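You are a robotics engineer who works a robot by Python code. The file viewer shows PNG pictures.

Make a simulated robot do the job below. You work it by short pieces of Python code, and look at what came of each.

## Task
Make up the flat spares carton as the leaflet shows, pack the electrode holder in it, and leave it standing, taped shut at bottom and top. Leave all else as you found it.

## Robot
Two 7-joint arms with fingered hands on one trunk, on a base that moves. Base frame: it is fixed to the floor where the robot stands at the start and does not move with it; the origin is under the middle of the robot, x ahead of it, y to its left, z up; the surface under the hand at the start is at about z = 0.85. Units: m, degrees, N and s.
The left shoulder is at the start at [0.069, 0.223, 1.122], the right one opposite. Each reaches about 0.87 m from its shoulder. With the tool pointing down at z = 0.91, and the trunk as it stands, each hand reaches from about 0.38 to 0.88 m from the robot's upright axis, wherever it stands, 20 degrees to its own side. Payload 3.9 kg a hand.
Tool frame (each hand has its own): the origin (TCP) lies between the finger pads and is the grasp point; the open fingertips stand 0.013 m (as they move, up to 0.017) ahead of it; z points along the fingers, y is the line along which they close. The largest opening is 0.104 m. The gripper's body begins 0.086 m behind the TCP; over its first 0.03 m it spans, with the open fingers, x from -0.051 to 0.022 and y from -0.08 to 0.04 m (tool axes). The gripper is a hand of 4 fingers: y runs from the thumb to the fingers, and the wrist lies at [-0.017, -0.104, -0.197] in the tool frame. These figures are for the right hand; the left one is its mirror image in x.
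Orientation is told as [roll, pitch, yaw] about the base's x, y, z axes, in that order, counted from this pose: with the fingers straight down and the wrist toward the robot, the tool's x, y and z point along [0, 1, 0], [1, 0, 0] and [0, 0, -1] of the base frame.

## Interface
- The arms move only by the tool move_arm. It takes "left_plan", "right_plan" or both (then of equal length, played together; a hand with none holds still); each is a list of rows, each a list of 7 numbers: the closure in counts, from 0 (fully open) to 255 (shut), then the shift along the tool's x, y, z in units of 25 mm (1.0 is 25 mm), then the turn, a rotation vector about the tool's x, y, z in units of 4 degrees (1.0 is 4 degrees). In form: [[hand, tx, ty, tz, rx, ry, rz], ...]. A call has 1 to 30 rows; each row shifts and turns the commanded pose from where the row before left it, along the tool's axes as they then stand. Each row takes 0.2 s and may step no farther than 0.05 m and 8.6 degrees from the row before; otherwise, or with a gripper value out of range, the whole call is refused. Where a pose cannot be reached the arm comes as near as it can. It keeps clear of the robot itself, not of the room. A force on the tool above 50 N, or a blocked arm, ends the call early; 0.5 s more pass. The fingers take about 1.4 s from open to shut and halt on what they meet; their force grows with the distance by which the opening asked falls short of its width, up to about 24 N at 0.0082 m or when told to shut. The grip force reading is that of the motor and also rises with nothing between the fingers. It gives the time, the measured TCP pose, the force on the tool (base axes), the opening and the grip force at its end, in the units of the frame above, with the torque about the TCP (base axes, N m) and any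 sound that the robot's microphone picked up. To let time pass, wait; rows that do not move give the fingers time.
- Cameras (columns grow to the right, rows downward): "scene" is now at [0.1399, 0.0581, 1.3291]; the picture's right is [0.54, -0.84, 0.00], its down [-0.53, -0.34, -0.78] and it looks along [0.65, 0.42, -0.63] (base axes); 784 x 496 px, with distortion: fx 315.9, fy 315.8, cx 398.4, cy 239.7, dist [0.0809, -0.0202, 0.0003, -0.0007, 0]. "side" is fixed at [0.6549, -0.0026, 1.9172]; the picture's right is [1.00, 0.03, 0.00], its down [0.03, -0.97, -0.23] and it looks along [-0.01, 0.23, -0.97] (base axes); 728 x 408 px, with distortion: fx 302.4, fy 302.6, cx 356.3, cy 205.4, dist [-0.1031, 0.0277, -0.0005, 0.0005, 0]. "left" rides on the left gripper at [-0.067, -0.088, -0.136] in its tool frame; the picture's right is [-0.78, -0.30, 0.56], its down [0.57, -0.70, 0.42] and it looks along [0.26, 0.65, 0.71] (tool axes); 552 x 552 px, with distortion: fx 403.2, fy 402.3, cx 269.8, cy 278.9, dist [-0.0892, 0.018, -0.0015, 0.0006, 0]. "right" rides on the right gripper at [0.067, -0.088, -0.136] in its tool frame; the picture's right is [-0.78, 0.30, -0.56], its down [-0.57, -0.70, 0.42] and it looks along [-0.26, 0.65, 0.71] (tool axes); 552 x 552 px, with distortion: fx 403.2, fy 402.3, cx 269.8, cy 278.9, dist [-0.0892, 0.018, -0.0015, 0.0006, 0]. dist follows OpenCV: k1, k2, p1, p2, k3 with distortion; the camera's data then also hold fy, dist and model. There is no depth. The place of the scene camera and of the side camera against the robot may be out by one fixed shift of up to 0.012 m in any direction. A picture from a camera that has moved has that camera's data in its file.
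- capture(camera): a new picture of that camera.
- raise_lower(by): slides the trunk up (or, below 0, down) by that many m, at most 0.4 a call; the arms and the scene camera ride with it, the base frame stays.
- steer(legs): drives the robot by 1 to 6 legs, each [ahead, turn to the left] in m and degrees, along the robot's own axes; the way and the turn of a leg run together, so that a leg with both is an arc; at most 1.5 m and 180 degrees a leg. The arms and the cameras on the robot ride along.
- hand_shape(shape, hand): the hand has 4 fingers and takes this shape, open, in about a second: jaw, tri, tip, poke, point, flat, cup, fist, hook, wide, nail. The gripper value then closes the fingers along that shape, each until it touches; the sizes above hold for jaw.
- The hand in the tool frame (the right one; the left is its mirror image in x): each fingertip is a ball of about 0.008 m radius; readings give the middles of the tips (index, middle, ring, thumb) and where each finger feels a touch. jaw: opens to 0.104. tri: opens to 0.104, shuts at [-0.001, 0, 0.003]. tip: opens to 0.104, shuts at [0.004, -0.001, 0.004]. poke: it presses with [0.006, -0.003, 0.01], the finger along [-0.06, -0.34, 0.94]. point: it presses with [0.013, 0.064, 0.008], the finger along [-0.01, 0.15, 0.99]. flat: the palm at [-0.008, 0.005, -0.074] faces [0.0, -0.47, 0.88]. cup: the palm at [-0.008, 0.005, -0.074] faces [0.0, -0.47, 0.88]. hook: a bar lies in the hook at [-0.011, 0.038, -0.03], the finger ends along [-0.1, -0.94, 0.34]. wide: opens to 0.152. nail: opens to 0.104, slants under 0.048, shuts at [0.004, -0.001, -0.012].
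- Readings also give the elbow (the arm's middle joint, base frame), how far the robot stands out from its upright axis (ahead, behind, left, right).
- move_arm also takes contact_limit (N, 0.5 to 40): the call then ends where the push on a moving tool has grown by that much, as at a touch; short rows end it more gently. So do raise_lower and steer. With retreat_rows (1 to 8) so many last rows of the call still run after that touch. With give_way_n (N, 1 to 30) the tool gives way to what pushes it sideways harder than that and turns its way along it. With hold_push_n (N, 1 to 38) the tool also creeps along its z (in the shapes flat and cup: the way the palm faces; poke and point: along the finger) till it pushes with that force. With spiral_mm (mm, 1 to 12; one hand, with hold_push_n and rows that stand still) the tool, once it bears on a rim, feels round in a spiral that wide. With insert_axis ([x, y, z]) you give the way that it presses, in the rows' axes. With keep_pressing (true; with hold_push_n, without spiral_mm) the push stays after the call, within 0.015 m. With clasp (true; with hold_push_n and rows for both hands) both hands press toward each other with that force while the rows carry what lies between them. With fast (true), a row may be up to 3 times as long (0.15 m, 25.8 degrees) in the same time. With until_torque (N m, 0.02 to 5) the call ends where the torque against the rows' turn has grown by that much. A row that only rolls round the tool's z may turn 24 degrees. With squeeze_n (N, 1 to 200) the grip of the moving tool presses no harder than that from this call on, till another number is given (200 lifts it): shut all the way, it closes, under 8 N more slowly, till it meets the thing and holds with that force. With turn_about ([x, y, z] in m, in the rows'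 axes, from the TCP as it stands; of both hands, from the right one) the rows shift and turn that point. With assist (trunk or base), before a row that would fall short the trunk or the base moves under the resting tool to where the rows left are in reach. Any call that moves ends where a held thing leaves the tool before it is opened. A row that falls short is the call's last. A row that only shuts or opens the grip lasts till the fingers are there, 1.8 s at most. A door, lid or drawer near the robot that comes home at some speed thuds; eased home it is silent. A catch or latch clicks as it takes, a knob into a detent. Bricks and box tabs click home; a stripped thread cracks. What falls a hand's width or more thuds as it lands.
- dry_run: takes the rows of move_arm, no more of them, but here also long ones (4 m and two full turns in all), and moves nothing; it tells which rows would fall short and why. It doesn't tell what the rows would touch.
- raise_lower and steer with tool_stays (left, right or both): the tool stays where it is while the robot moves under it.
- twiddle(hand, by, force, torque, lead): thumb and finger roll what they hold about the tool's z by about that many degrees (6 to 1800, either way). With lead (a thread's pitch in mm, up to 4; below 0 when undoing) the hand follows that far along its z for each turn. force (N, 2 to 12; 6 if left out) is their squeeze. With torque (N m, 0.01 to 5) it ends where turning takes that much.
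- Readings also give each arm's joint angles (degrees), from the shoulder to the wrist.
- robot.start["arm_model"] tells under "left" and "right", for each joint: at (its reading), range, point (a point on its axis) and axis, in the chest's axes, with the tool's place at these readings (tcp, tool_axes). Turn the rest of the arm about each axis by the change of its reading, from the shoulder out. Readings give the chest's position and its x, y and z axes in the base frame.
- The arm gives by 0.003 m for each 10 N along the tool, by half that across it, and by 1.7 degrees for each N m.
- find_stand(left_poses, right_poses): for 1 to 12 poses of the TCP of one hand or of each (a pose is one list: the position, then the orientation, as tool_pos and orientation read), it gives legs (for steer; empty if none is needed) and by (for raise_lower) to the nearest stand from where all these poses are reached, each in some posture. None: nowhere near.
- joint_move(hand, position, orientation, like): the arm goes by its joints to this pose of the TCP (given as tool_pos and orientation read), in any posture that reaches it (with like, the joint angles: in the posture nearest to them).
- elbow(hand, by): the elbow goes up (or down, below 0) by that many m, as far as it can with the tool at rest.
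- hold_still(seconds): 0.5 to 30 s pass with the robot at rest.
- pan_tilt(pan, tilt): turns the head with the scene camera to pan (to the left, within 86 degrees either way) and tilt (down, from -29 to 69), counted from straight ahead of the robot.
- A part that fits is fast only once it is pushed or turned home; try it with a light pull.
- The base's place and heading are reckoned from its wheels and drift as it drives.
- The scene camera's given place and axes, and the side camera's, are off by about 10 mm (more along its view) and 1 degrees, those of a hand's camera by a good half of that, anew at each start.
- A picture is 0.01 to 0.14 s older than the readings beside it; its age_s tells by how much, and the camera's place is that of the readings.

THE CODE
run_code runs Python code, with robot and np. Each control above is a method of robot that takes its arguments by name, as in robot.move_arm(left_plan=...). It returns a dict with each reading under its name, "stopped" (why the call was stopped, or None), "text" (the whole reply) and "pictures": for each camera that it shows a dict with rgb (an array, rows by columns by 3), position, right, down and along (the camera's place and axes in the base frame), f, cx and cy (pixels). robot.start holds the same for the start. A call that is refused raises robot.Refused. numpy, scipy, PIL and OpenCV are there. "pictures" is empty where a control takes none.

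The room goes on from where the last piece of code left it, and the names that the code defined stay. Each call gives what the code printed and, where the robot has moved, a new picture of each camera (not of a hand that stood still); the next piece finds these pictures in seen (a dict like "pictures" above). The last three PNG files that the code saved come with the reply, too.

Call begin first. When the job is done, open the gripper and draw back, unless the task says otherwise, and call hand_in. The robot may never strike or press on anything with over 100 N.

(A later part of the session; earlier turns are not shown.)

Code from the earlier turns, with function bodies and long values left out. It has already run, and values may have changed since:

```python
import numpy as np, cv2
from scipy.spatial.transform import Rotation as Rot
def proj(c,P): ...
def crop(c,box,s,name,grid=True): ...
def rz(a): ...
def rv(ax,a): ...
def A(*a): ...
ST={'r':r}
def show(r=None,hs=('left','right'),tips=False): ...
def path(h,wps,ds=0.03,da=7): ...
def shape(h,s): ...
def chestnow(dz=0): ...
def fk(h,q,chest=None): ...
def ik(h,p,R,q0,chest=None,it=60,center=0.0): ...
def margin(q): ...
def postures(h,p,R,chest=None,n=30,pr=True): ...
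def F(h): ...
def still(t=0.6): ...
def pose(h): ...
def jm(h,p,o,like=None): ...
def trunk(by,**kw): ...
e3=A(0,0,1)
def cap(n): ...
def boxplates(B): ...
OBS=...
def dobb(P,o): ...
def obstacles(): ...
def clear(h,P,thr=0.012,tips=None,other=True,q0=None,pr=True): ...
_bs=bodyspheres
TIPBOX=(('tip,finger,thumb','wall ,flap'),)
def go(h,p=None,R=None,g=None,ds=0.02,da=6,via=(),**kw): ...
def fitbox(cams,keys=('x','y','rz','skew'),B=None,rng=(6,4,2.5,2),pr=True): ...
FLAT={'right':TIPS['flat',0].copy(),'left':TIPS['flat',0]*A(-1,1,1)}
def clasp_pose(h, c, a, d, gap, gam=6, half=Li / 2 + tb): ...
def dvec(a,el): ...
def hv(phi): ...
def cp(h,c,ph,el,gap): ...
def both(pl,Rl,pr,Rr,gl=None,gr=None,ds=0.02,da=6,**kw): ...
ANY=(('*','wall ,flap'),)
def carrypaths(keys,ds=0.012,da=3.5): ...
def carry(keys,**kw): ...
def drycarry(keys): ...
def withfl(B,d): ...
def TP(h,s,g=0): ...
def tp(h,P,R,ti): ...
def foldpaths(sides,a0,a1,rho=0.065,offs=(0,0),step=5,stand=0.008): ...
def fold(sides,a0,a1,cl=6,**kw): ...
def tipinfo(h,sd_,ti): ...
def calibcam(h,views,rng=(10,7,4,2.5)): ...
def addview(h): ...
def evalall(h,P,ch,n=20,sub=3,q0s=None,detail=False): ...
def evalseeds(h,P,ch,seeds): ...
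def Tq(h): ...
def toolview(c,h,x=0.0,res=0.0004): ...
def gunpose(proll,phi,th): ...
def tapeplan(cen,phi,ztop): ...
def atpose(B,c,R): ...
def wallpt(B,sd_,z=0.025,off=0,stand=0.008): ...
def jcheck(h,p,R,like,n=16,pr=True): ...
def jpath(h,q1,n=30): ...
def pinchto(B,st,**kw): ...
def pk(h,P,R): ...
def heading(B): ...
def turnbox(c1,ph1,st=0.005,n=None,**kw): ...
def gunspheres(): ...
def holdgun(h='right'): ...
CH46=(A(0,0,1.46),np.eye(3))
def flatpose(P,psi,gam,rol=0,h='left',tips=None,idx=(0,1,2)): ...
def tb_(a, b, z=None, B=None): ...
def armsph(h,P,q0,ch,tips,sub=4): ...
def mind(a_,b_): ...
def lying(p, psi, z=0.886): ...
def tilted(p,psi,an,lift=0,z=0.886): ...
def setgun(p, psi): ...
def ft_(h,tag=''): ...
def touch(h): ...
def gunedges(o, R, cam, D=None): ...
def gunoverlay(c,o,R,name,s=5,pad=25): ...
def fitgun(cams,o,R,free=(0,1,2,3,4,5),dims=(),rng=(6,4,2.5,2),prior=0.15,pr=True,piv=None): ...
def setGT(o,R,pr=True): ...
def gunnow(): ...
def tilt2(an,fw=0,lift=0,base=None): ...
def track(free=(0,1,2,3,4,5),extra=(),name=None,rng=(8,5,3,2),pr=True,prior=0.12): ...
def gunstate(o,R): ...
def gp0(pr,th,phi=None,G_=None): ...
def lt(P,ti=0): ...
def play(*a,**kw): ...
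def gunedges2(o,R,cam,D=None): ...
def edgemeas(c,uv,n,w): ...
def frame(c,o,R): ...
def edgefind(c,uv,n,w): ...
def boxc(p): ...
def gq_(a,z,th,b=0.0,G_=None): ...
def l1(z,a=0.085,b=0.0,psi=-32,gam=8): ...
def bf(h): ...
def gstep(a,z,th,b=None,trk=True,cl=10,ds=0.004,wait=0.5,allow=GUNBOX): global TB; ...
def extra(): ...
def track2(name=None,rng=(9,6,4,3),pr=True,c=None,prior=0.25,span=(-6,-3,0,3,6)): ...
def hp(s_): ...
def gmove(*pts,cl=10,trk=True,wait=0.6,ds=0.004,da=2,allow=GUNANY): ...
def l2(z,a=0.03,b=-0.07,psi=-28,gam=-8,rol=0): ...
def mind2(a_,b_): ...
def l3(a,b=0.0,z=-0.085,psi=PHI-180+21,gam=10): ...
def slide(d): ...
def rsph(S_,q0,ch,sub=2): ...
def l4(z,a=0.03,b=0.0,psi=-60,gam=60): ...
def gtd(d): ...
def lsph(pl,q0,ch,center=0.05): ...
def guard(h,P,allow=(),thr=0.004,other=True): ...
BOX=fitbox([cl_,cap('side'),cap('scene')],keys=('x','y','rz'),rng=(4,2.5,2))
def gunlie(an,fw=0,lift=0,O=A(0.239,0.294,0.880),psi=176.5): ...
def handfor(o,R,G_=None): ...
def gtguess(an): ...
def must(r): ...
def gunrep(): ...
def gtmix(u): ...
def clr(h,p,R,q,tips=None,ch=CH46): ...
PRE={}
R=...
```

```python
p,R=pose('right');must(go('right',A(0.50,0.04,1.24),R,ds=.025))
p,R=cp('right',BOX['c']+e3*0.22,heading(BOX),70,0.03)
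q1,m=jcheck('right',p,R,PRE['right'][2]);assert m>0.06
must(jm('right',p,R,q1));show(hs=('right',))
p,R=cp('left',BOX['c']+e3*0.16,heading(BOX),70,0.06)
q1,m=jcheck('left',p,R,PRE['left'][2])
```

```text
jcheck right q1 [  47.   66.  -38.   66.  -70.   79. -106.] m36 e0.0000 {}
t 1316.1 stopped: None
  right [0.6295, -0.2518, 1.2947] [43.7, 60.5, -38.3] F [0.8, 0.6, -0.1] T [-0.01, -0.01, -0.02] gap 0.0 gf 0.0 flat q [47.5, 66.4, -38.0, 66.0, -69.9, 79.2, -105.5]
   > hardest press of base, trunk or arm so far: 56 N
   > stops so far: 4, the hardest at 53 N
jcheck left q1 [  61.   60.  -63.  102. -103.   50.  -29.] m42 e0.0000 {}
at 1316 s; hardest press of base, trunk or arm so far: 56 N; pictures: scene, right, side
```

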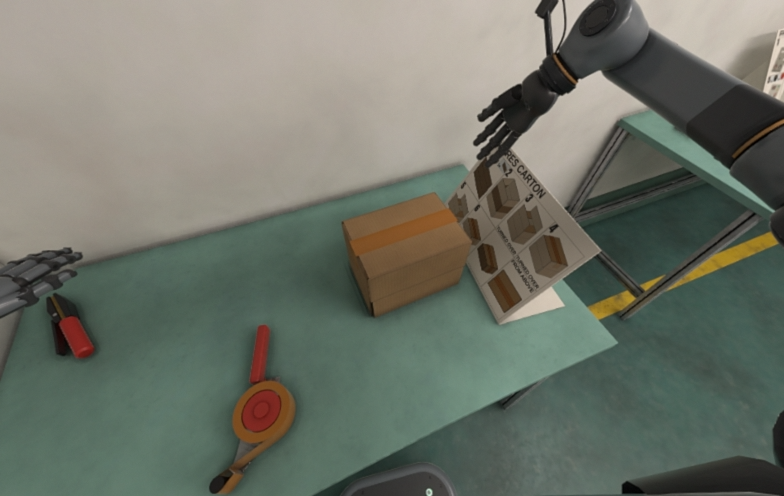

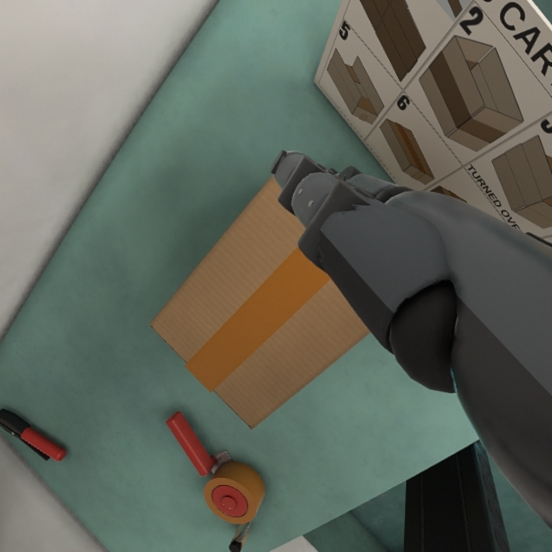

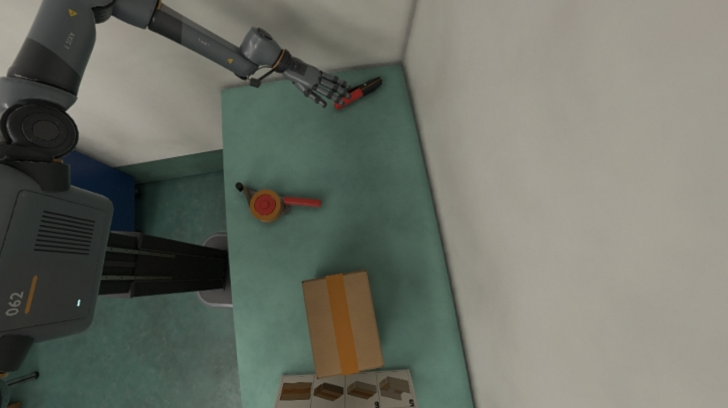

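```python
BOX=fitbox([cap('scene'),cap('side'),cap('right')],keys=('x','y','rz'),B=BOX,rng=(4,2.5,2))
p,R=pose('left');must(go('left',p+A(0,-0.06,0.08),R))
p,R=cp('left',BOX['c']+e3*0.16,heading(BOX),70,0.06)
q1,m=jcheck('left',p,R,PRE['left'][2]);assert m>0.06
must(jm('left',p,R,q1))
ph=heading(BOX)
must(both(*cp('left',BOX['c']+e3*0.08,ph,70,0.025),*cp('right',BOX['c']+e3*0.08,ph,70,0.025),cl=6));still(0.5);show()
```

```text
box c [ 0.5893 -0.2445  0.9907] skew 0.4 a [-0.032  0.999  0.   ] c [0. 0. 1.] n [169, 159, 83] med 0.54 {}
jcheck left q1 [  61.   60.  -63.  102. -103.   50.  -28.] m42 e0.0000 {}
t 1331.5 stopped: None
  left [0.582, -0.0326, 1.1517] [-43.7, 60.2, 62.7] F [-0.2, 0.3, 0.2] T [-0.04, -0.02, 0.04] gap 0.0958 gf 0.1 flat q [58.3, 49.2, -68.2, 93.6, -112.7, 45.2, -25.2]
  right [0.6301, -0.2446, 1.1533] [43.9, 60.5, -37.7] F [-0.8, 1.3, -0.7] T [-0.02, 0.0, 0.02] gap 0.0 gf 0.1 flat q [39.5, 57.7, -41.4, 59.3, -72.1, 69.0, -115.6]
   > left_mean force: [0.21, 0.22, 0.24]
   > right_mean force: [0.12, 0.07, -0.2]
   > hardest press of base, trunk or arm so far: 56 N
   > stops so far: 4, the hardest at 53 N
at 1332 s; hardest press of base, trunk or arm so far: 56 N; pictures: scene, right, left, side
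```

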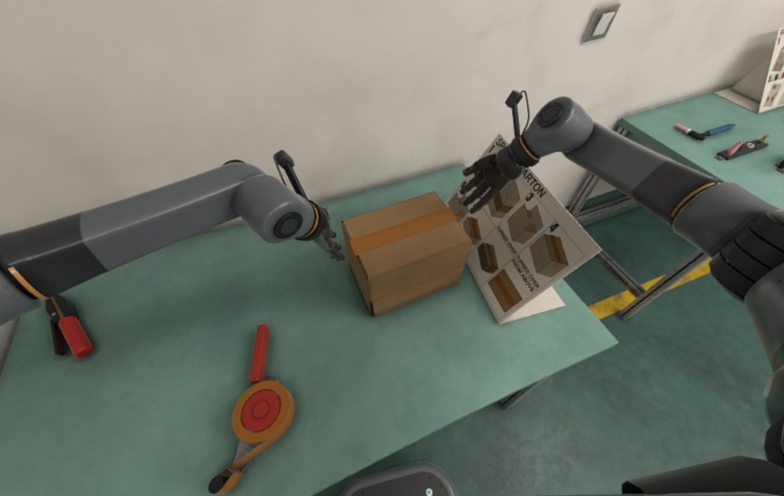

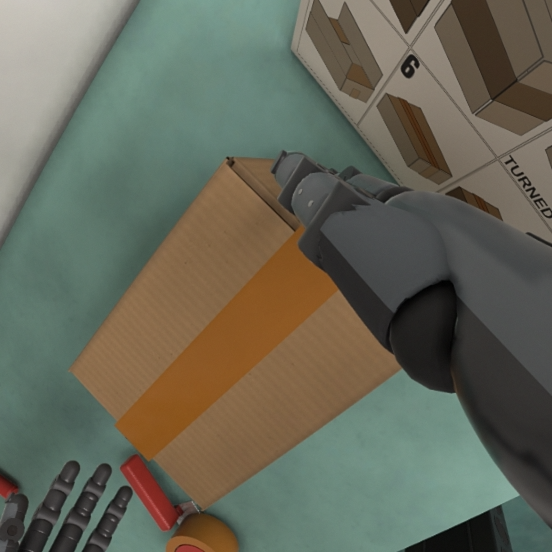

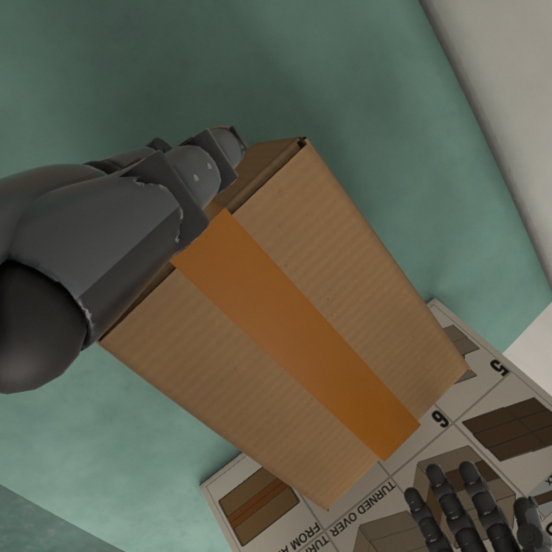

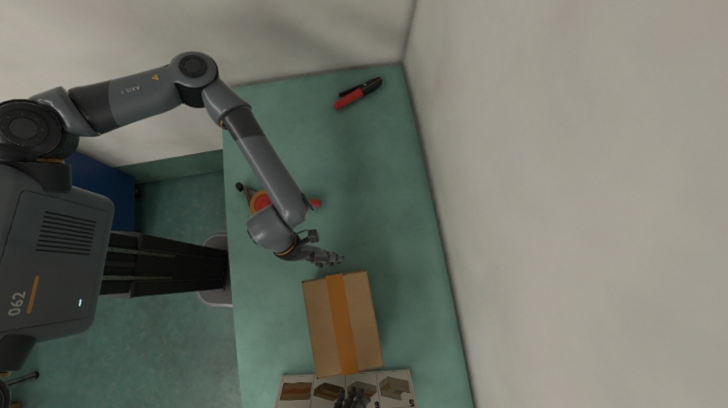

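```python
def clasp(el,gaps=(0.004,0.0,-0.004,-0.007),c=None,ph=None):
    c=BOX['c'] if c is None else c;ph=PHA[0] if ph is None else ph
    for g in gaps:
        r=both(*cp('left',c,ph,el,g),*cp('right',c,ph,el,g),allow=ANY,cl=9,ds=0.004);still(0.5)
        a=hv(ph);print(g,'Fa %.1f %.1f'%(F('left')@a,F('right')@a),'Fz %.1f %.1f'%(F('left')[2],F('right')[2]),touch('left'),touch('right'),r['stopped']);must(r)
PHA=[heading(BOX)]
must(both(*cp('left',BOX['c'],ph,70,0.012),*cp('right',BOX['c'],ph,70,0.012),cl=4,ds=.01,allow=TIPBOX))
clasp(70)
```

```text
0.004 Fa -0.4 0.2 Fz -0.1 0.1 [] [] None
0.0 Fa 0.1 -0.2 Fz 0.2 0.2 ['left_touch: [-, [0.0114, 0.1025, -0.0129], -, -]'] [] None
-0.004 Fa 3.2 -2.9 Fz -0.0 0.5 ['left_touch: [[-0.0172, 0.0926, -0.0195], [0.0108, 0.1045, -0.0139], [0.0394, 0.0949, -0.0176], -]'] ['right_touch: [[0.0171, 0.0936, -0.0191], [-0.0108, 0.1042, -0.0136], [-0.0384, 0.0948, -0.0185], -]'] None
-0.007 Fa 5.7 -5.8 Fz 0.3 -0.2 ['left_touch: [[-0.017, 0.0935, -0.0191], [0.0113, 0.104, -0.0146], [0.0382, 0.0932, -0.0193], -]'] ['right_touch: [[0.0165, 0.0945, -0.0189], [-0.0109, 0.1045, -0.0143], [-0.0395, 0.0958, -0.0182], -]'] None
at 1340 s; hardest press of base, trunk or arm so far: 56 N; pictures: scene, right, left, side
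```

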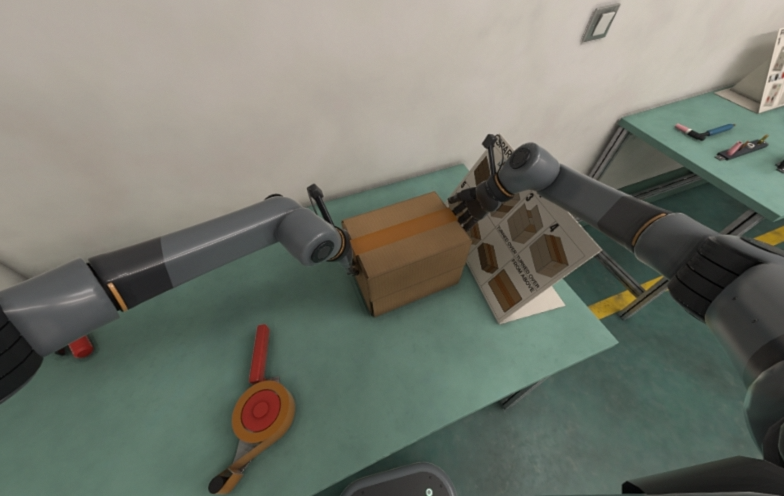

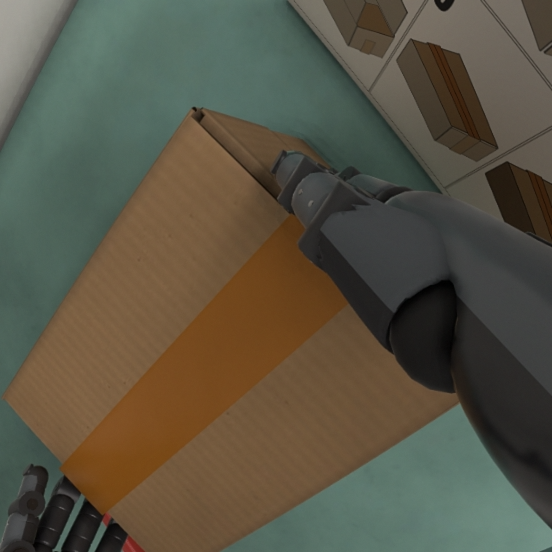

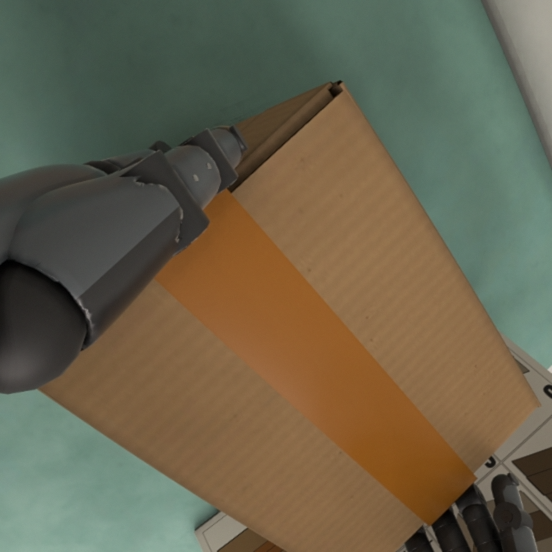

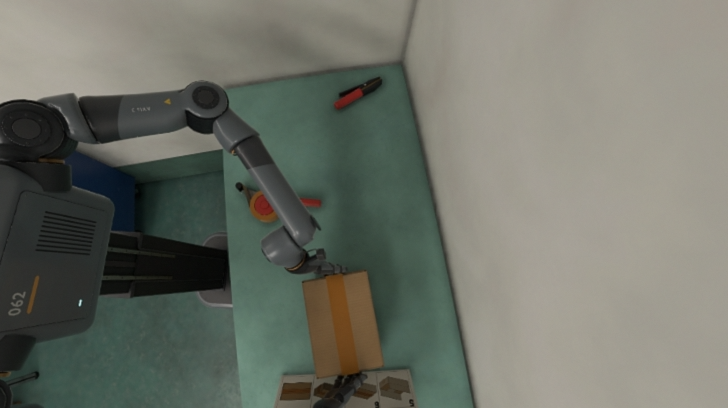

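```python
QL=ST['r']['left_joint angles'];QR=ST['r']['right_joint angles']
def clr2(h,p,R,q):
    w=clr(h,p,R,q,FLAT[h]);return {k:v for k,v in w.items() if 'wall a' not in k and 'wall b' not in k and 'flap' not in k}
for cx,cy,ph_ in ((0.55,-0.035,98),(0.58,-0.035,100)):
  for h,q0 in (('left',QL),('right',QR)):
    q=np.array(q0,float)
    for z,el,dx in ((0.99,70,0),(0.99,40,0),(0.99,15,0),(0.943,15,0),(1.03,60,-0.02),(0.943,105,-0.04),(0.925,105,-0.04)):
        p,R=cp(h,A(cx+dx,cy,z),ph_,el,0.0)
        q,e,_=ik(h,p,R,q,CH46,it=60,center=0.3)
        print(cx,h,z,el,np.round(q),int(margin(q)),round(e,3),clr2(h,p,R,q))
```

```text
0.55 left 0.99 70 [  46.   60.  -73.   99. -110.   30.  -39.] 45 0.0 {}
0.55 left 0.99 40 [ -17.   17.  -17.  105. -144.   31.  -96.] 20 0.0 {}
0.55 left 0.99 15 [  -2.   38.  -52.   87. -107.  -27. -122.] 49 0.0 {}
0.55 left 0.943 15 [  11.   38.  -69.   76. -100.  -39. -116.] 56 0.0 {'gun roll': (0.019, 'wrist')}
0.55 left 1.03 60 [  71.   66. -118.  121.  -11.  -28. -131.] 23 0.0 {}
0.55 left 0.943 105 [  62.   48. -100.   70.  -44.   46.  -75.] 47 0.0 {}
0.55 left 0.925 105 [ 50.  45. -82.  65. -60.  52. -71.] 62 0.0 {}
0.55 right 0.99 70 [ 30.  59. -53.  84. -81.  45. -95.] 60 0.0 {}
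0.55 right 0.99 40 [  -2.   46.  -30.   91.  -83.   24. -134.] 38 0.0 {}
0.55 right 0.99 15 [ -27.    3.    5.   83.  -99.   48. -172.] 0 0.187 {}
0.55 right 0.943 15 [ -30.    4.    4.   77.  -99.   45. -172.] 0 0.252 {}
0.55 right 1.03 60 [   6.   49.  -22.   98. -102.   53.  -96.] 46 0.0 {}
0.55 right 0.943 105 [ 47.  38. -61.  45. -76.  78. -91.] 36 0.0 {}
0.55 right 0.925 105 [ 49.  37. -70.  41. -68.  75. -94.] 39 0.0 {}
0.58 left 0.99 70 [  48.   58.  -74.   94. -108.   30.  -39.] 50 0.0 {}
0.58 left 0.99 40 [ -13.   14.  -16.  102. -147.   32.  -94.] 16 0.0 {}
0.58 left 0.99 15 [  -1.   33.  -48.   84. -107.  -25. -124.] 48 0.0 {}
0.58 left 0.943 15 [  12.   35.  -67.   72.  -99.  -38. -117.] 55 0.0 {'gun roll': (0.019, 'wrist')}
0.58 left 1.03 60 [  73.   64. -117.  117.   -7.  -27. -131.] 26 0.0 {}
0.58 left 0.943 105 [ 61.  45. -98.  64. -42.  48. -75.] 48 0.0 {}
0.58 left 0.925 105 [ 51.  42. -82.  58. -58.  54. -72.] 56 0.0 {}
0.58 right 0.99 70 [  34.   53.  -53.   74.  -79.   49. -101.] 66 0.0 {}
0.58 right 0.99 40 [   3.   42.  -28.   84.  -82.   30. -138.] 34 0.0 {}
0.58 right 0.99 15 [ -12.   -4.   15.   82. -109.   55. -172.] 0 0.081 {}
0.58 right 0.943 15 [ -12.   -2.   13.   76. -109.   51. -172.] 0 0.113 {}
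0.58 right 1.03 60 [  12.   46.  -22.   90. -100.   56. -101.] 54 0.0 {}
0.58 right 0.943 105 [  53.   28.  -60.   25.  -77.   83. -100.] 23 0.0 {}
0.58 right 0.925 105 [  56.   25.  -77.   18.  -60.   80. -105.] 15 0.0 {}
at 1340 s; hardest press of base, trunk or arm so far: 56 N; pictures: none, as the robot has not moved
```

```python
c0=BOX['c'].copy();R0b=BOX['R'].copy();C1=A(0.52,-0.03,0.9907)
keys=[(c0+e3*0.015,R0b),(c0+e3*0.018+R0b[:,0]*0.04,R0b),(C1+e3*0.018,rz(94))]
drycarry(keys)
must(carry(keys[:1],ds=0.004,cl=8));print(np.round(F('left'),1),np.round(F('right'),1))
must(carry(keys[1:],ds=0.012,cl=8));print(np.round(F('left'),1),np.round(F('right'),1))
show()
```

```text
left 6 ['every row is in reach']
right 6 ['every row is in reach']
!! left err 0.0051 1.7
 l p[ 0.571  -0.1643  1.0866] F[-0.3  7.1 -1.1] r p[ 0.5757 -0.3253  1.0883] F[-0.2 -7.  -0.5] 
[-1.5  6.9 -1.1] [ 1.  -7.  -0.5]
 l p[ 0.4968 -0.0415  1.0895] F[ 0.4  7.  -0.5] r p[ 0.4798 -0.1992  1.0893] F[-0.9 -6.8 -0.7] 
[-0.8  6.9 -0.5] [ 0.4 -6.8 -0.7]
t 1349.7 stopped: None
  left [0.4962, 0.048, 1.0895] [-42.6, 59.3, 56.0] F [0.2, 6.9, -1.6] T [0.5, 0.03, 0.19] gap 0.096 gf 0.1 flat q [46.4, 65.2, -72.0, 105.6, -109.0, 33.5, -39.9]
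  right [0.5077, -0.1102, 1.0893] [42.3, 59.9, -47.3] F [0.2, -6.5, 0.3] T [-0.53, -0.02, -0.18] gap 0.0 gf 0.1 flat q [25.5, 64.4, -48.2, 97.8, -91.3, 44.1, -78.7]
   > left_mean force: [-0.81, 6.94, -0.47]
   > left_touch: [[-0.0166, 0.0924, -0.0187], [0.0107, 0.104, -0.0135], [0.0398, 0.0941, -0.0198], -]
   > right_mean force: [0.37, -6.83, -0.68]
   > right_touch: [[0.017, 0.0934, -0.0193], [-0.0099, 0.1027, -0.0145], [-0.0393, 0.094, -0.0174], -]
   > hardest press of base, trunk or arm so far: 56 N
   > stops so far: 4, the hardest at 53 N
at 1350 s; hardest press of base, trunk or arm so far: 56 N; pictures: scene, right, left, side
```

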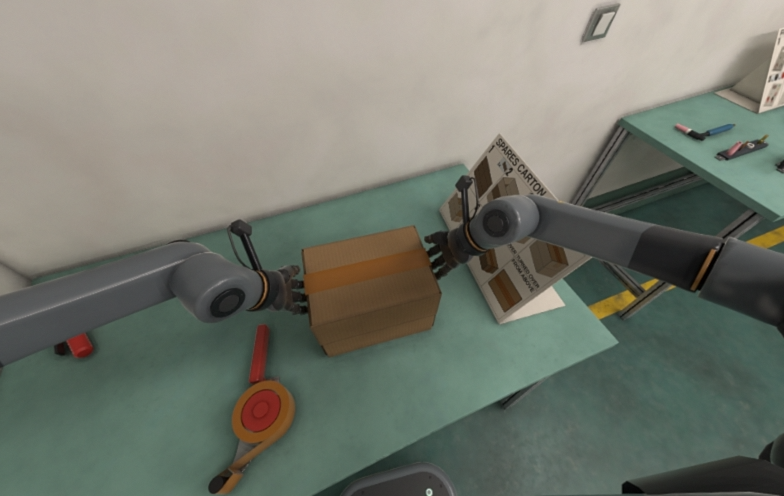

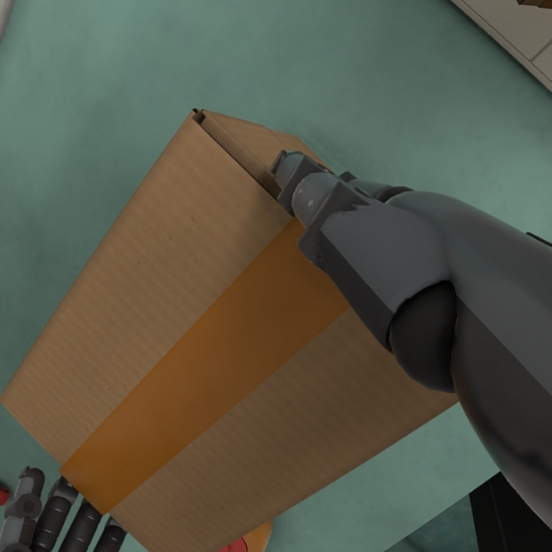

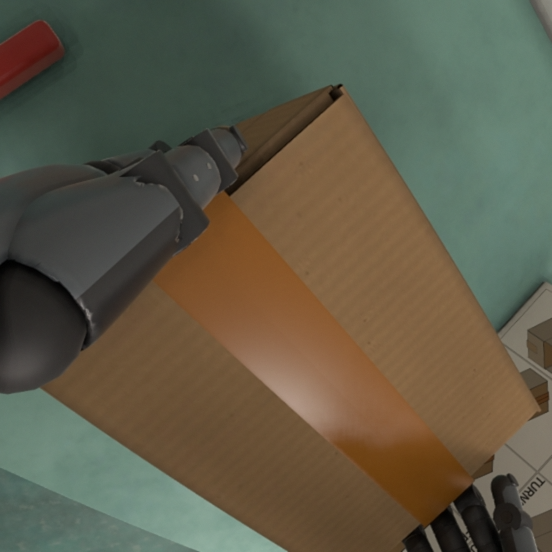

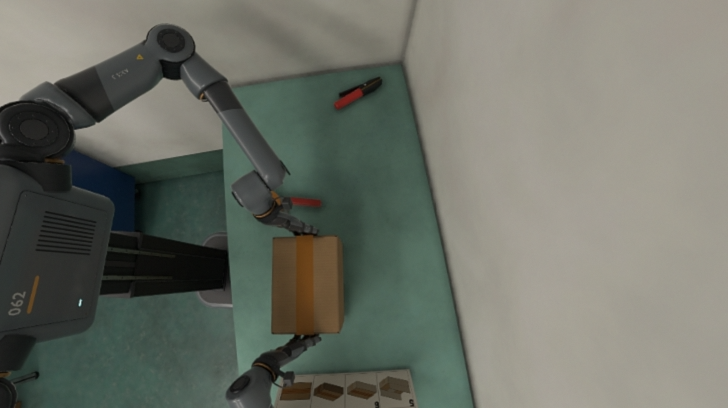

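```python
must(carry([(C1+e3*0.003,rz(94))],ds=0.004,cl=5))
must(carry([(C1-e3*0.001,rz(94))],ds=0.002,cl=5));print(np.round(F('left'),1),np.round(F('right'),1))
BOX['c']=C1.copy();PHA[0]=94
clasp(70,gaps=(0.0,0.015))
must(both(*cp('left',C1+e3*0.05,94,70,0.05),*cp('right',C1+e3*0.05,94,70,0.05),cl=5,allow=TIPBOX))
# view pose: tilt the right hand so the palm side camera looks at the wall
p,R=clasp_pose('right',C1+e3*0.09+A(-0.03,0,0),hv(94),dvec(hv(94),75),0.05,gam=28)
clear('right',path('right',[(p,R)],.02,6))
must(go('right',p,R,cl=5));still(0.5)
c=cap('right');crop(c,(0,150,400,550),2,'a.png')
```

```text
l p[ 0.4984 -0.0402  1.0742] F[0.7 6.2 0.1] r p[ 0.482  -0.1989  1.0762] F[-0.7 -6.1 -0.2] 
 l p[ 0.4972 -0.0417  1.0723] F[-0.6  6.3  3. ] r p[ 0.48   -0.2004  1.0729] F[-0.4 -6.7  2.3] 
[-1.8  6.1  3. ] [ 0.8 -6.6  2.3]
0.0 Fa 1.3 -1.6 Fz 0.1 0.6 ['left_touch: [-, [0.011, 0.102, -0.0127], -, -]'] ['right_touch: [[0.0168, 0.0915, -0.0169], [-0.0112, 0.102, -0.0117], -, -]'] None
0.015 Fa 0.3 -0.1 Fz -0.3 0.4 [] [] None
clear right n 4 margin 48 err 0.000 q [  11.   69.  -31.   90.  -52.   62. -113.] {}
at 1364 s; hardest press of base, trunk or arm so far: 56 N; pictures: scene, right, left, side, a.png
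```

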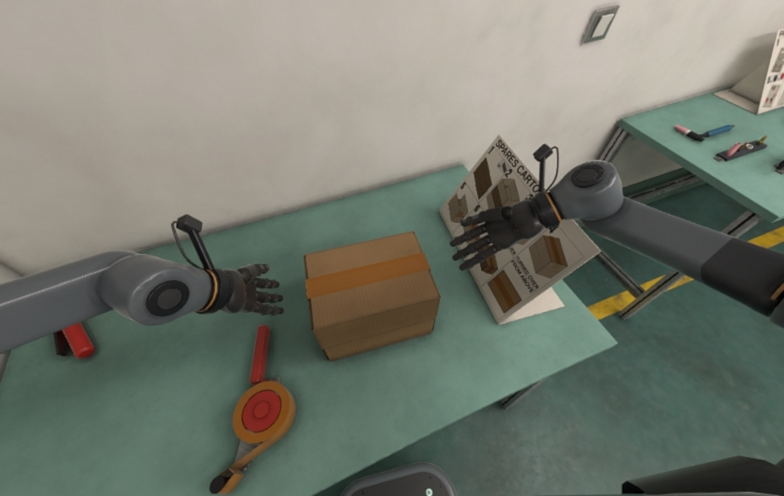

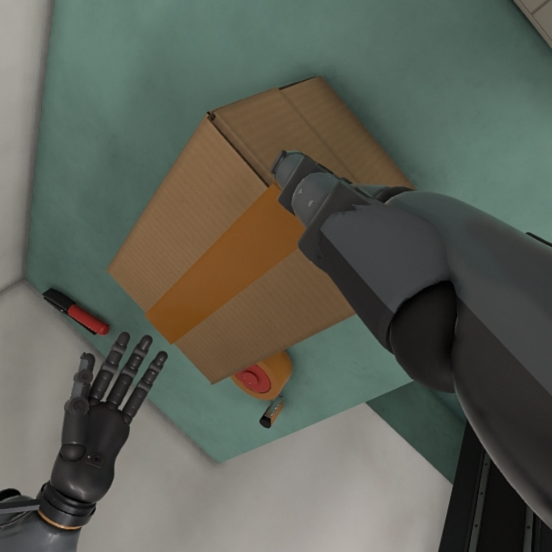

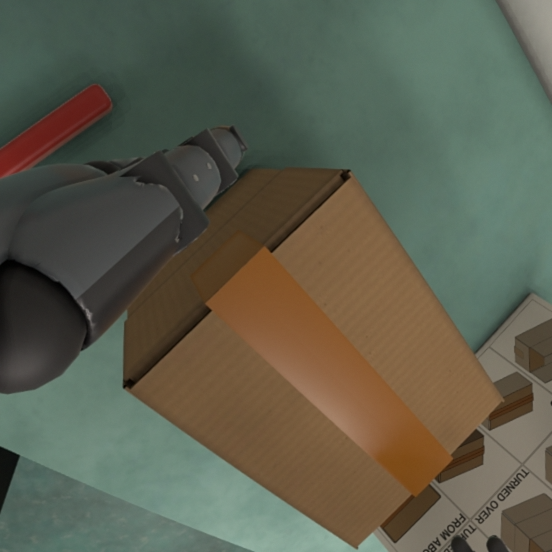

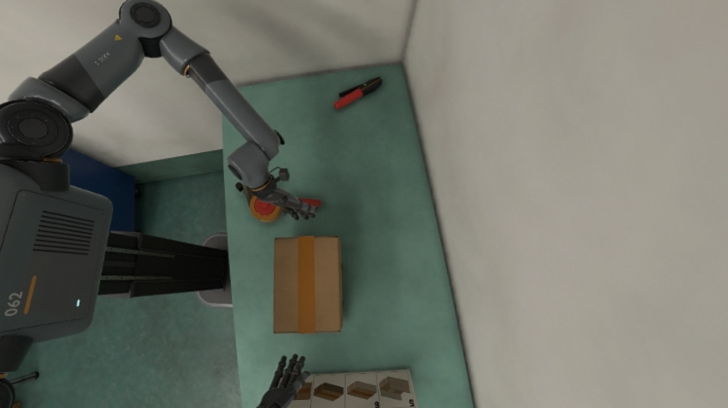

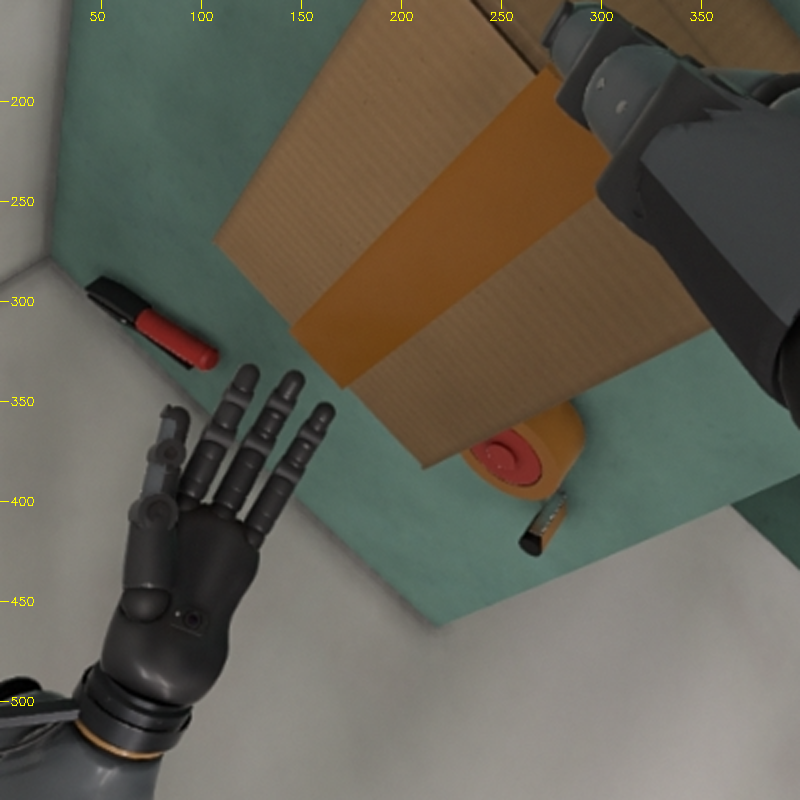

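```python
BOX=fitbox([cap('scene'),cap('side'),cap('right'),cap('left')],keys=('x','y','rz'),B=BOX,rng=(4,2.5,2))
p,R=clasp_pose('right',C1+e3*0.02+A(-0.09,0,0),hv(94),dvec(hv(94),72),0.04,gam=32)
clear('right',path('right',[(p,R)],.02,6))
must(go('right',p,R,cl=5));still(0.5)
c=cap('right');print(proj(c,np.array([wallpt(BOX,'a-',z=z,stand=0) for z in (0.052,0)])))
crop(c,(60,60,400,400),3,'a.png')
```

```text
box c [ 0.506  -0.1229  0.9907] skew 0.4 a [0.113 0.994 0.   ] c [0. 0. 1.] n [175, 208, 123, 78] med 0.50 {}
clear right n 5 margin 45 err 0.000 q [  -4.   63.  -27.   91.  -53.   60. -127.] {}
[[189.7806 150.371 ]
 [243.8051 127.2774]]
at 1369 s; hardest press of base, trunk or arm so far: 56 N; pictures: scene, right, side, a.png
```

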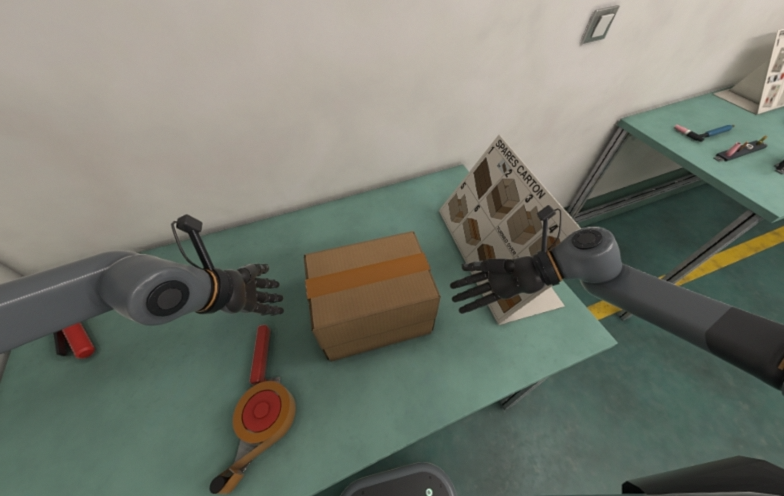

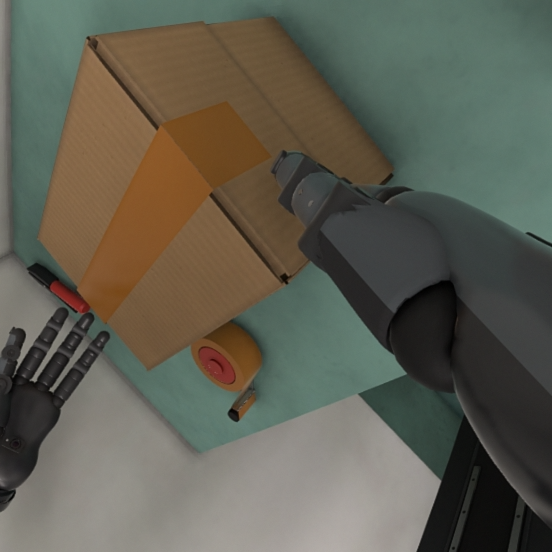

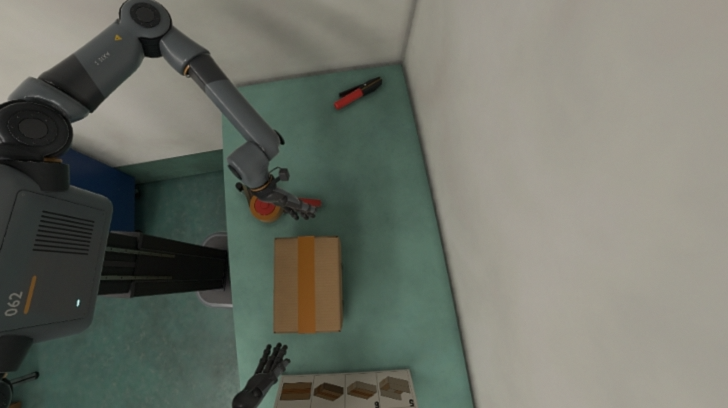

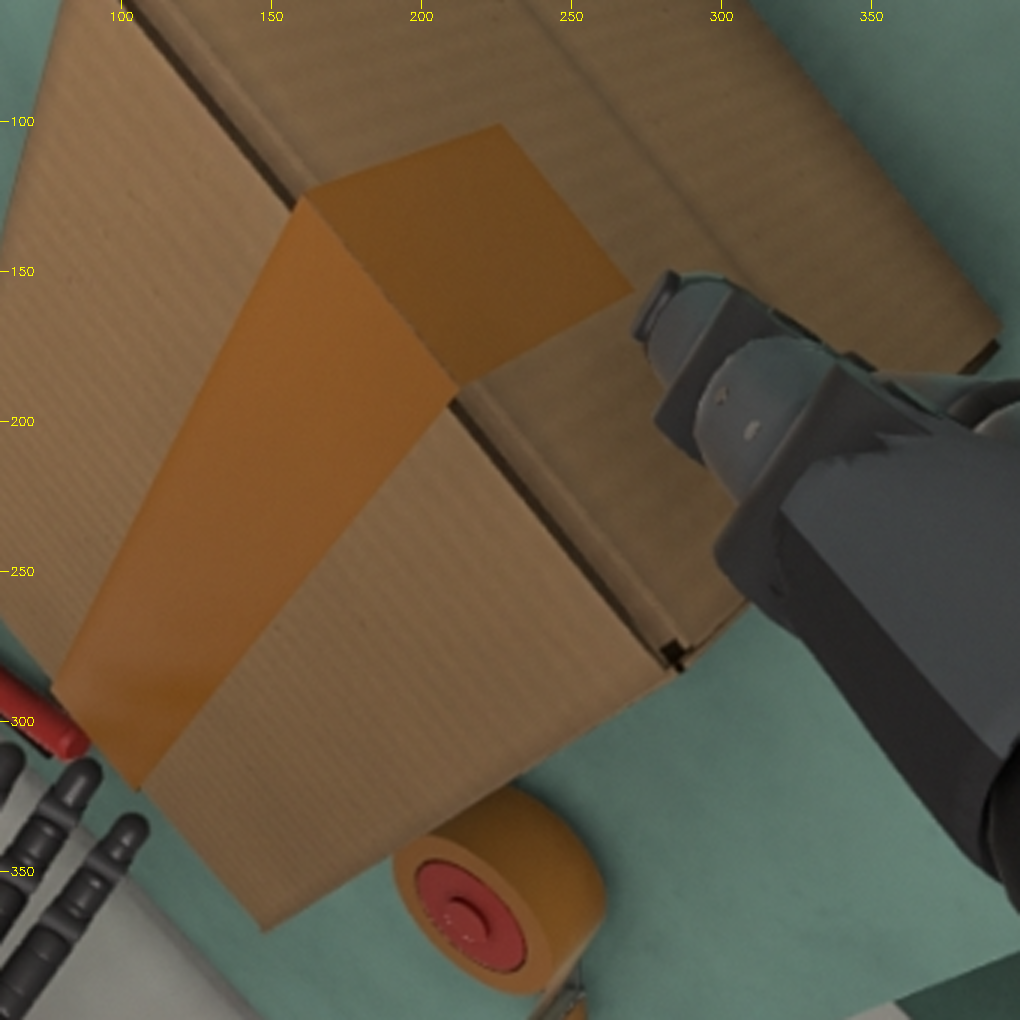

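```python
ph=heading(BOX);PHA[0]=ph;c=BOX['c'].copy();print(c,ph)
must(both(*cp('left',c+e3*0.02,ph,80,0.03),*cp('right',c+e3*0.02,ph,80,0.03),cl=5))
must(both(*cp('left',c,ph,105,0.012),*cp('right',c,ph,105,0.012),cl=5,allow=TIPBOX));show()
clasp(105)
a=hv(ph)
def rotb(R,a,an): return rv(a,an)@R if False else Rot.from_rotvec(a*np.radians(an)).as_matrix()@R
R0b=BOX['R'].copy();print(np.round(rotb(R0b,a,-90),2))
keys=[(c+e3*0.03,R0b),(c+e3*0.05,rotb(R0b,a,-30)),(c+e3*0.04,rotb(R0b,a,-60)),(c+A(0,0,0.0),rotb(R0b,a,-90)),(A(c[0],c[1],0.9428),rotb(R0b,a,-90))]
def lowest(keys):
    P,B=carrypaths(keys,0.01,3);out=[]
    for cb,Rb in B:
        pl=boxplates(atpose(BOX,cb,Rb));out.append(min(m[2]-np.abs(R[2])@hs for m,R,hs in pl.values()))
    return np.round(np.array(out)-0.85,3)
print(lowest(keys));drycarry(keys)
```

```text
[ 0.5198 -0.0305  0.9907] 93.83754282478282
t 1376.7 stopped: None
  left [0.5464, 0.0674, 1.0697] [35.0, 63.4, 126.3] F [0.0, -0.4, 0.1] T [0.02, -0.03, 0.01] gap 0.0002 gf 0.0 flat q [51.1, 49.2, -71.7, 68.9, -66.4, 63.9, -67.8]
  right [0.5579, -0.1217, 1.0677] [-35.5, 63.7, -118.4] F [0.0, -0.3, -0.3] T [0.02, 0.0, 0.01] gap 0.0 gf 0.1 flat q [45.6, 44.7, -56.1, 56.5, -76.3, 79.8, -82.1]
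   > left joints allow a turn about the tool's z of: [90.0, -60.0]
   > right joints allow a turn about the tool's z of: [40.0, -80.0]
   > hardest press of base, trunk or arm so far: 56 N
   > stops so far: 4, the hardest at 53 N
0.004 Fa 0.0 0.2 Fz -0.2 -0.4 [] [] None
0.0 Fa 0.9 -0.5 Fz -0.0 -0.2 ['left_touch: [-, -, [0.0389, 0.0937, -0.0164], -]'] ['right_touch: [[0.0171, 0.0932, -0.0171], -, -, -]'] None
-0.004 Fa 3.3 -2.9 Fz -0.4 0.2 ['left_touch: [[-0.0173, 0.0933, -0.0186], [0.0108, 0.1043, -0.0142], [0.0392, 0.095, -0.0196], -]'] ['right_touch: [[0.017, 0.093, -0.0186], [-0.0107, 0.1043, -0.0141], [-0.039, 0.0955, -0.0181], -]'] None
-0.007 Fa 5.7 -6.5 Fz -0.6 1.2 ['left_touch: [[-0.0171, 0.0921, -0.0198], [0.0111, 0.1041, -0.0151], [0.0392, 0.0947, -0.0185], -]'] ['right_touch: [[0.0169, 0.094, -0.0189], [-0.0109, 0.1038, -0.0146], [-0.0394, 0.0949, -0.0178], -]'] None
[[-0.07  0.   -1.  ]
 [ 1.    0.   -0.07]
 [ 0.   -1.   -0.  ]]
[0.01  0.02  0.03  0.027 0.025 0.023 0.022 0.021 0.02  0.02  0.02  0.021 0.022 0.021 0.02  0.02  0.02  0.021 0.022 0.023 0.025 0.027 0.03  0.03  0.031 0.032
 0.033 0.035 0.037 0.039 0.042 0.045 0.048 0.038 0.029 0.019 0.01  0.   ]
left 15 ['every row is in reach']
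right 15 ['every row is in reach']
at 1382 s; hardest press of base, trunk or arm so far: 56 N; pictures: scene, right, left, side
```

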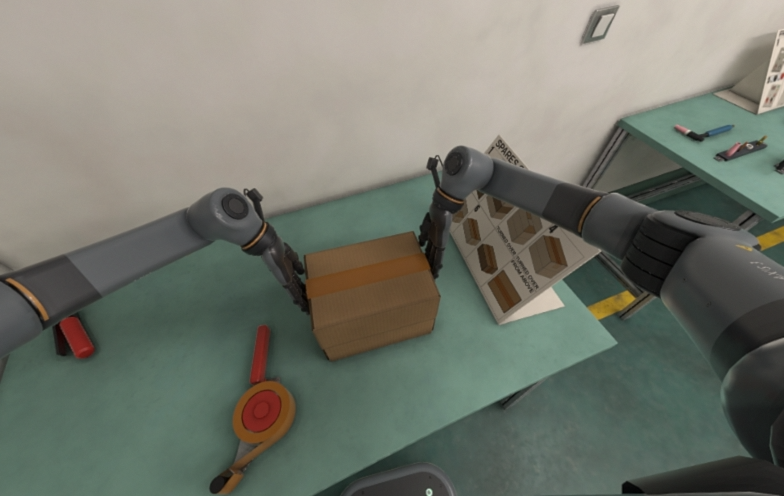

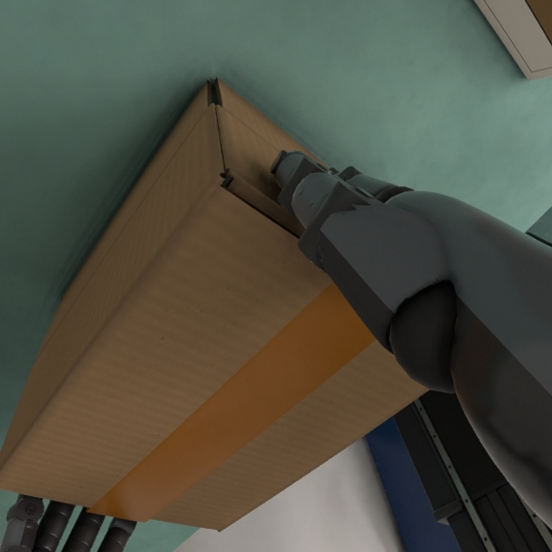

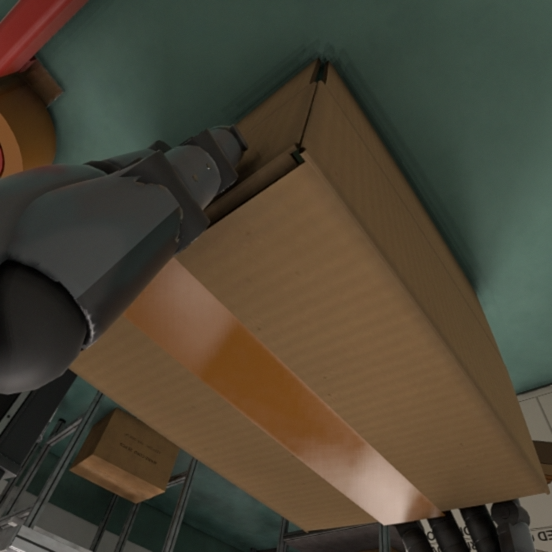

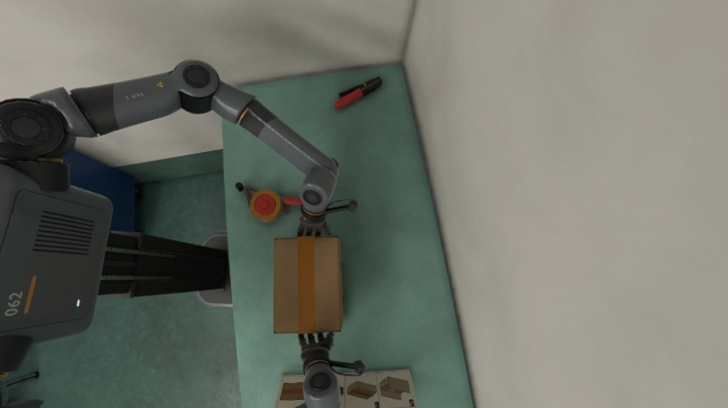

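```python
keys=[(c+e3*0.03,R0b),(c+e3*0.055,rotb(R0b,a,-30)),(c+e3*0.045,rotb(R0b,a,-60)),(c+A(-0.005,0,0.0),rotb(R0b,a,-90)),(A(c[0]-0.012,c[1],0.952),rotb(R0b,a,-90))]
drycarry(keys)
for k in keys[:4]:
    must(carry([k],cl=9));print([np.round(ST['r'][h+'_joint angles']) for h in ('left','right')],len(touch('left')),len(touch('right')))
```

```text
left 14 ['every row is in reach']
right 14 ['every row is in reach']
 l p[ 0.5482 -0.0468  1.096 ] F[ 1.   7.2 -0.7] r p[ 0.5311 -0.2044  1.0956] F[-0.8 -7.6 -0.8] 
[array([ 54.,  50., -72.,  72., -68.,  65., -63.]), array([ 48.,  46., -56.,  62., -77.,  81., -77.])] 1 1
 l p[ 0.5061 -0.0416  1.1274] F[ 0.4  7.4 -0.8] r p[ 0.4879 -0.201   1.1283] F[-0.9 -7.1 -0.6] 
[array([ 52.,  67., -74., 105., -96.,  38., -45.]), array([ 30.,  66., -48.,  98., -88.,  51., -75.])] 1 1
 l p[ 0.4641 -0.0381  1.1012] F[ 0.5  6.9 -0.8] r p[ 0.4477 -0.1967  1.1008] F[-1.  -6.5 -1. ] 
[array([  28.,   66.,  -60.,  123., -164.,   34.,  -12.]), array([  12.,   71.,  -46.,  110., -108.,   15.,  -78.])] 1 1
 l p[ 0.434  -0.0343  1.0217] F[ 0.7  6.2 -0.7] r p[ 0.415  -0.192   1.0216] F[-0.6 -6.5 -0.8] 
[array([ -18.,   30.,  -29.,   99., -165.,   -8.,  -80.]), array([   6.,   58.,  -57.,   91., -127.,  -28.,  -88.])] 1 1
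at 1395 s; hardest press of base, trunk or arm so far: 56 N; pictures: scene, right, left, side
```

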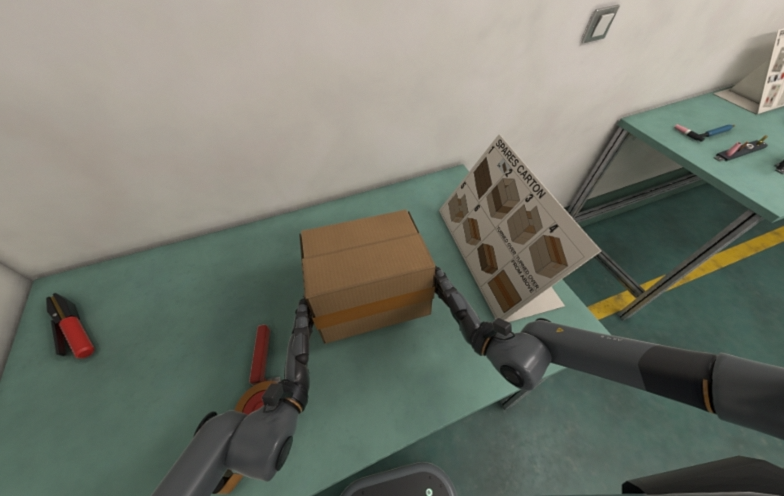

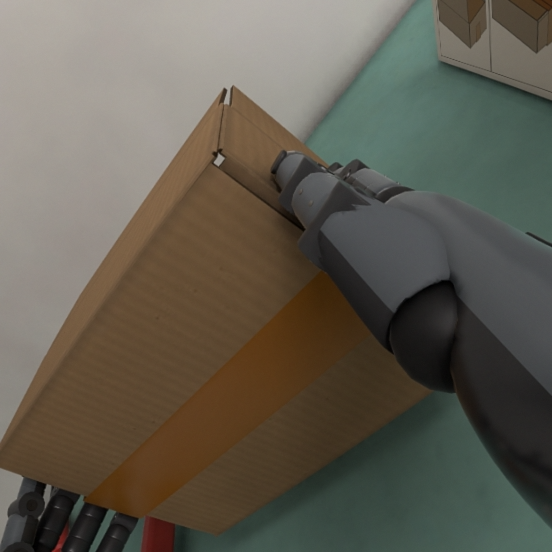

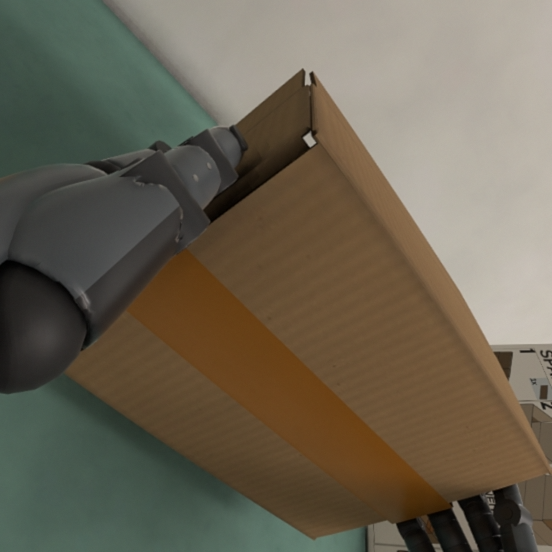

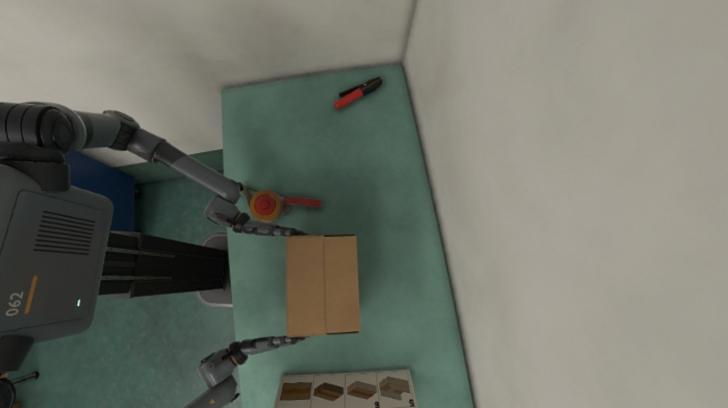

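```python
R1b=rotb(R0b,a,-90);cc=A(c[0]-0.008,c[1],0)
drycarry([(cc+e3*0.942,R1b)])
for z in (0.953,0.947,0.9435,0.942):
    must(carry([(cc+e3*z,R1b)],ds=0.008 if z>0.95 else 0.003,cl=5))
    if F('left')[2]+F('right')[2]>0.5: break
print([np.round(ST['r'][h+'_joint angles']) for h in ('left','right')])
cz=BOX['c'].copy()
clasp(15,gaps=(0.0,0.015),c=cz)
BOX['c']=cc+e3*0.9428
must(both(*cp('left',cz+e3*0.04,ph,25,0.025),*cp('right',cz+e3*0.04,ph,25,0.025),cl=5,allow=TIPBOX));still(0.5);show()
```

```text
left 2 ['every row is in reach']
right 2 ['every row is in reach']
 l p[ 0.4305 -0.0325  0.9835] F[ 0.6  7.8 -0.5] r p[ 0.4127 -0.1925  0.9831] F[-0.8 -7.9 -0.2] 
 l p[ 0.4308 -0.0329  0.9776] F[ 0.7  8.5 -0.7] r p[ 0.4128 -0.192   0.9784] F[-1.1 -7.7  0. ] 
 l p[ 0.4309 -0.0322  0.9753] F[0.1 7.5 0.9] r p[ 0.4106 -0.1915  0.9755] F[-1.8 -6.9  2.4] 
[array([ -12.,   31.,  -37.,   85., -150.,  -19.,  -92.]), array([   8.,   52.,  -61.,   80., -132.,  -33.,  -86.])]
0.0 Fa 1.6 -2.8 Fz -0.6 0.6 ['left_touch: [[-0.0169, 0.0927, -0.018], -, [0.0392, 0.0943, -0.0189], -]'] ['right_touch: [-, [-0.0108, 0.1018, -0.0115], -, -]'] None
0.015 Fa -0.2 0.3 Fz 0.1 0.8 [] [] None
t 1407.1 stopped: None
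  left [0.4339, 0.0711, 1.0276] [-80.0, 22.8, 28.2] F [-0.3, 0.4, -0.1] T [0.01, -0.01, -0.01] gap 0.0001 gf 0.2 flat q [-14.9, 40.9, -33.5, 100.5, -129.9, -3.8, -100.1]
  right [0.4475, -0.1426, 1.0284] [80.1, 22.9, -19.9] F [-0.4, 0.6, 0.0] T [-0.01, 0.01, 0.02] gap 0.0002 gf 0.1 flat q [11.3, 66.6, -61.2, 95.1, -125.5, -20.6, -77.7]
   > left_mean force: [-0.02, -0.07, 0.04]
   > right_mean force: [0.41, -0.24, 0.29]
   > hardest press of base, trunk or arm so far: 56 N
   > stops so far: 4, the hardest at 53 N
at 1407 s; hardest press of base, trunk or arm so far: 56 N; pictures: scene, right, left, side
```

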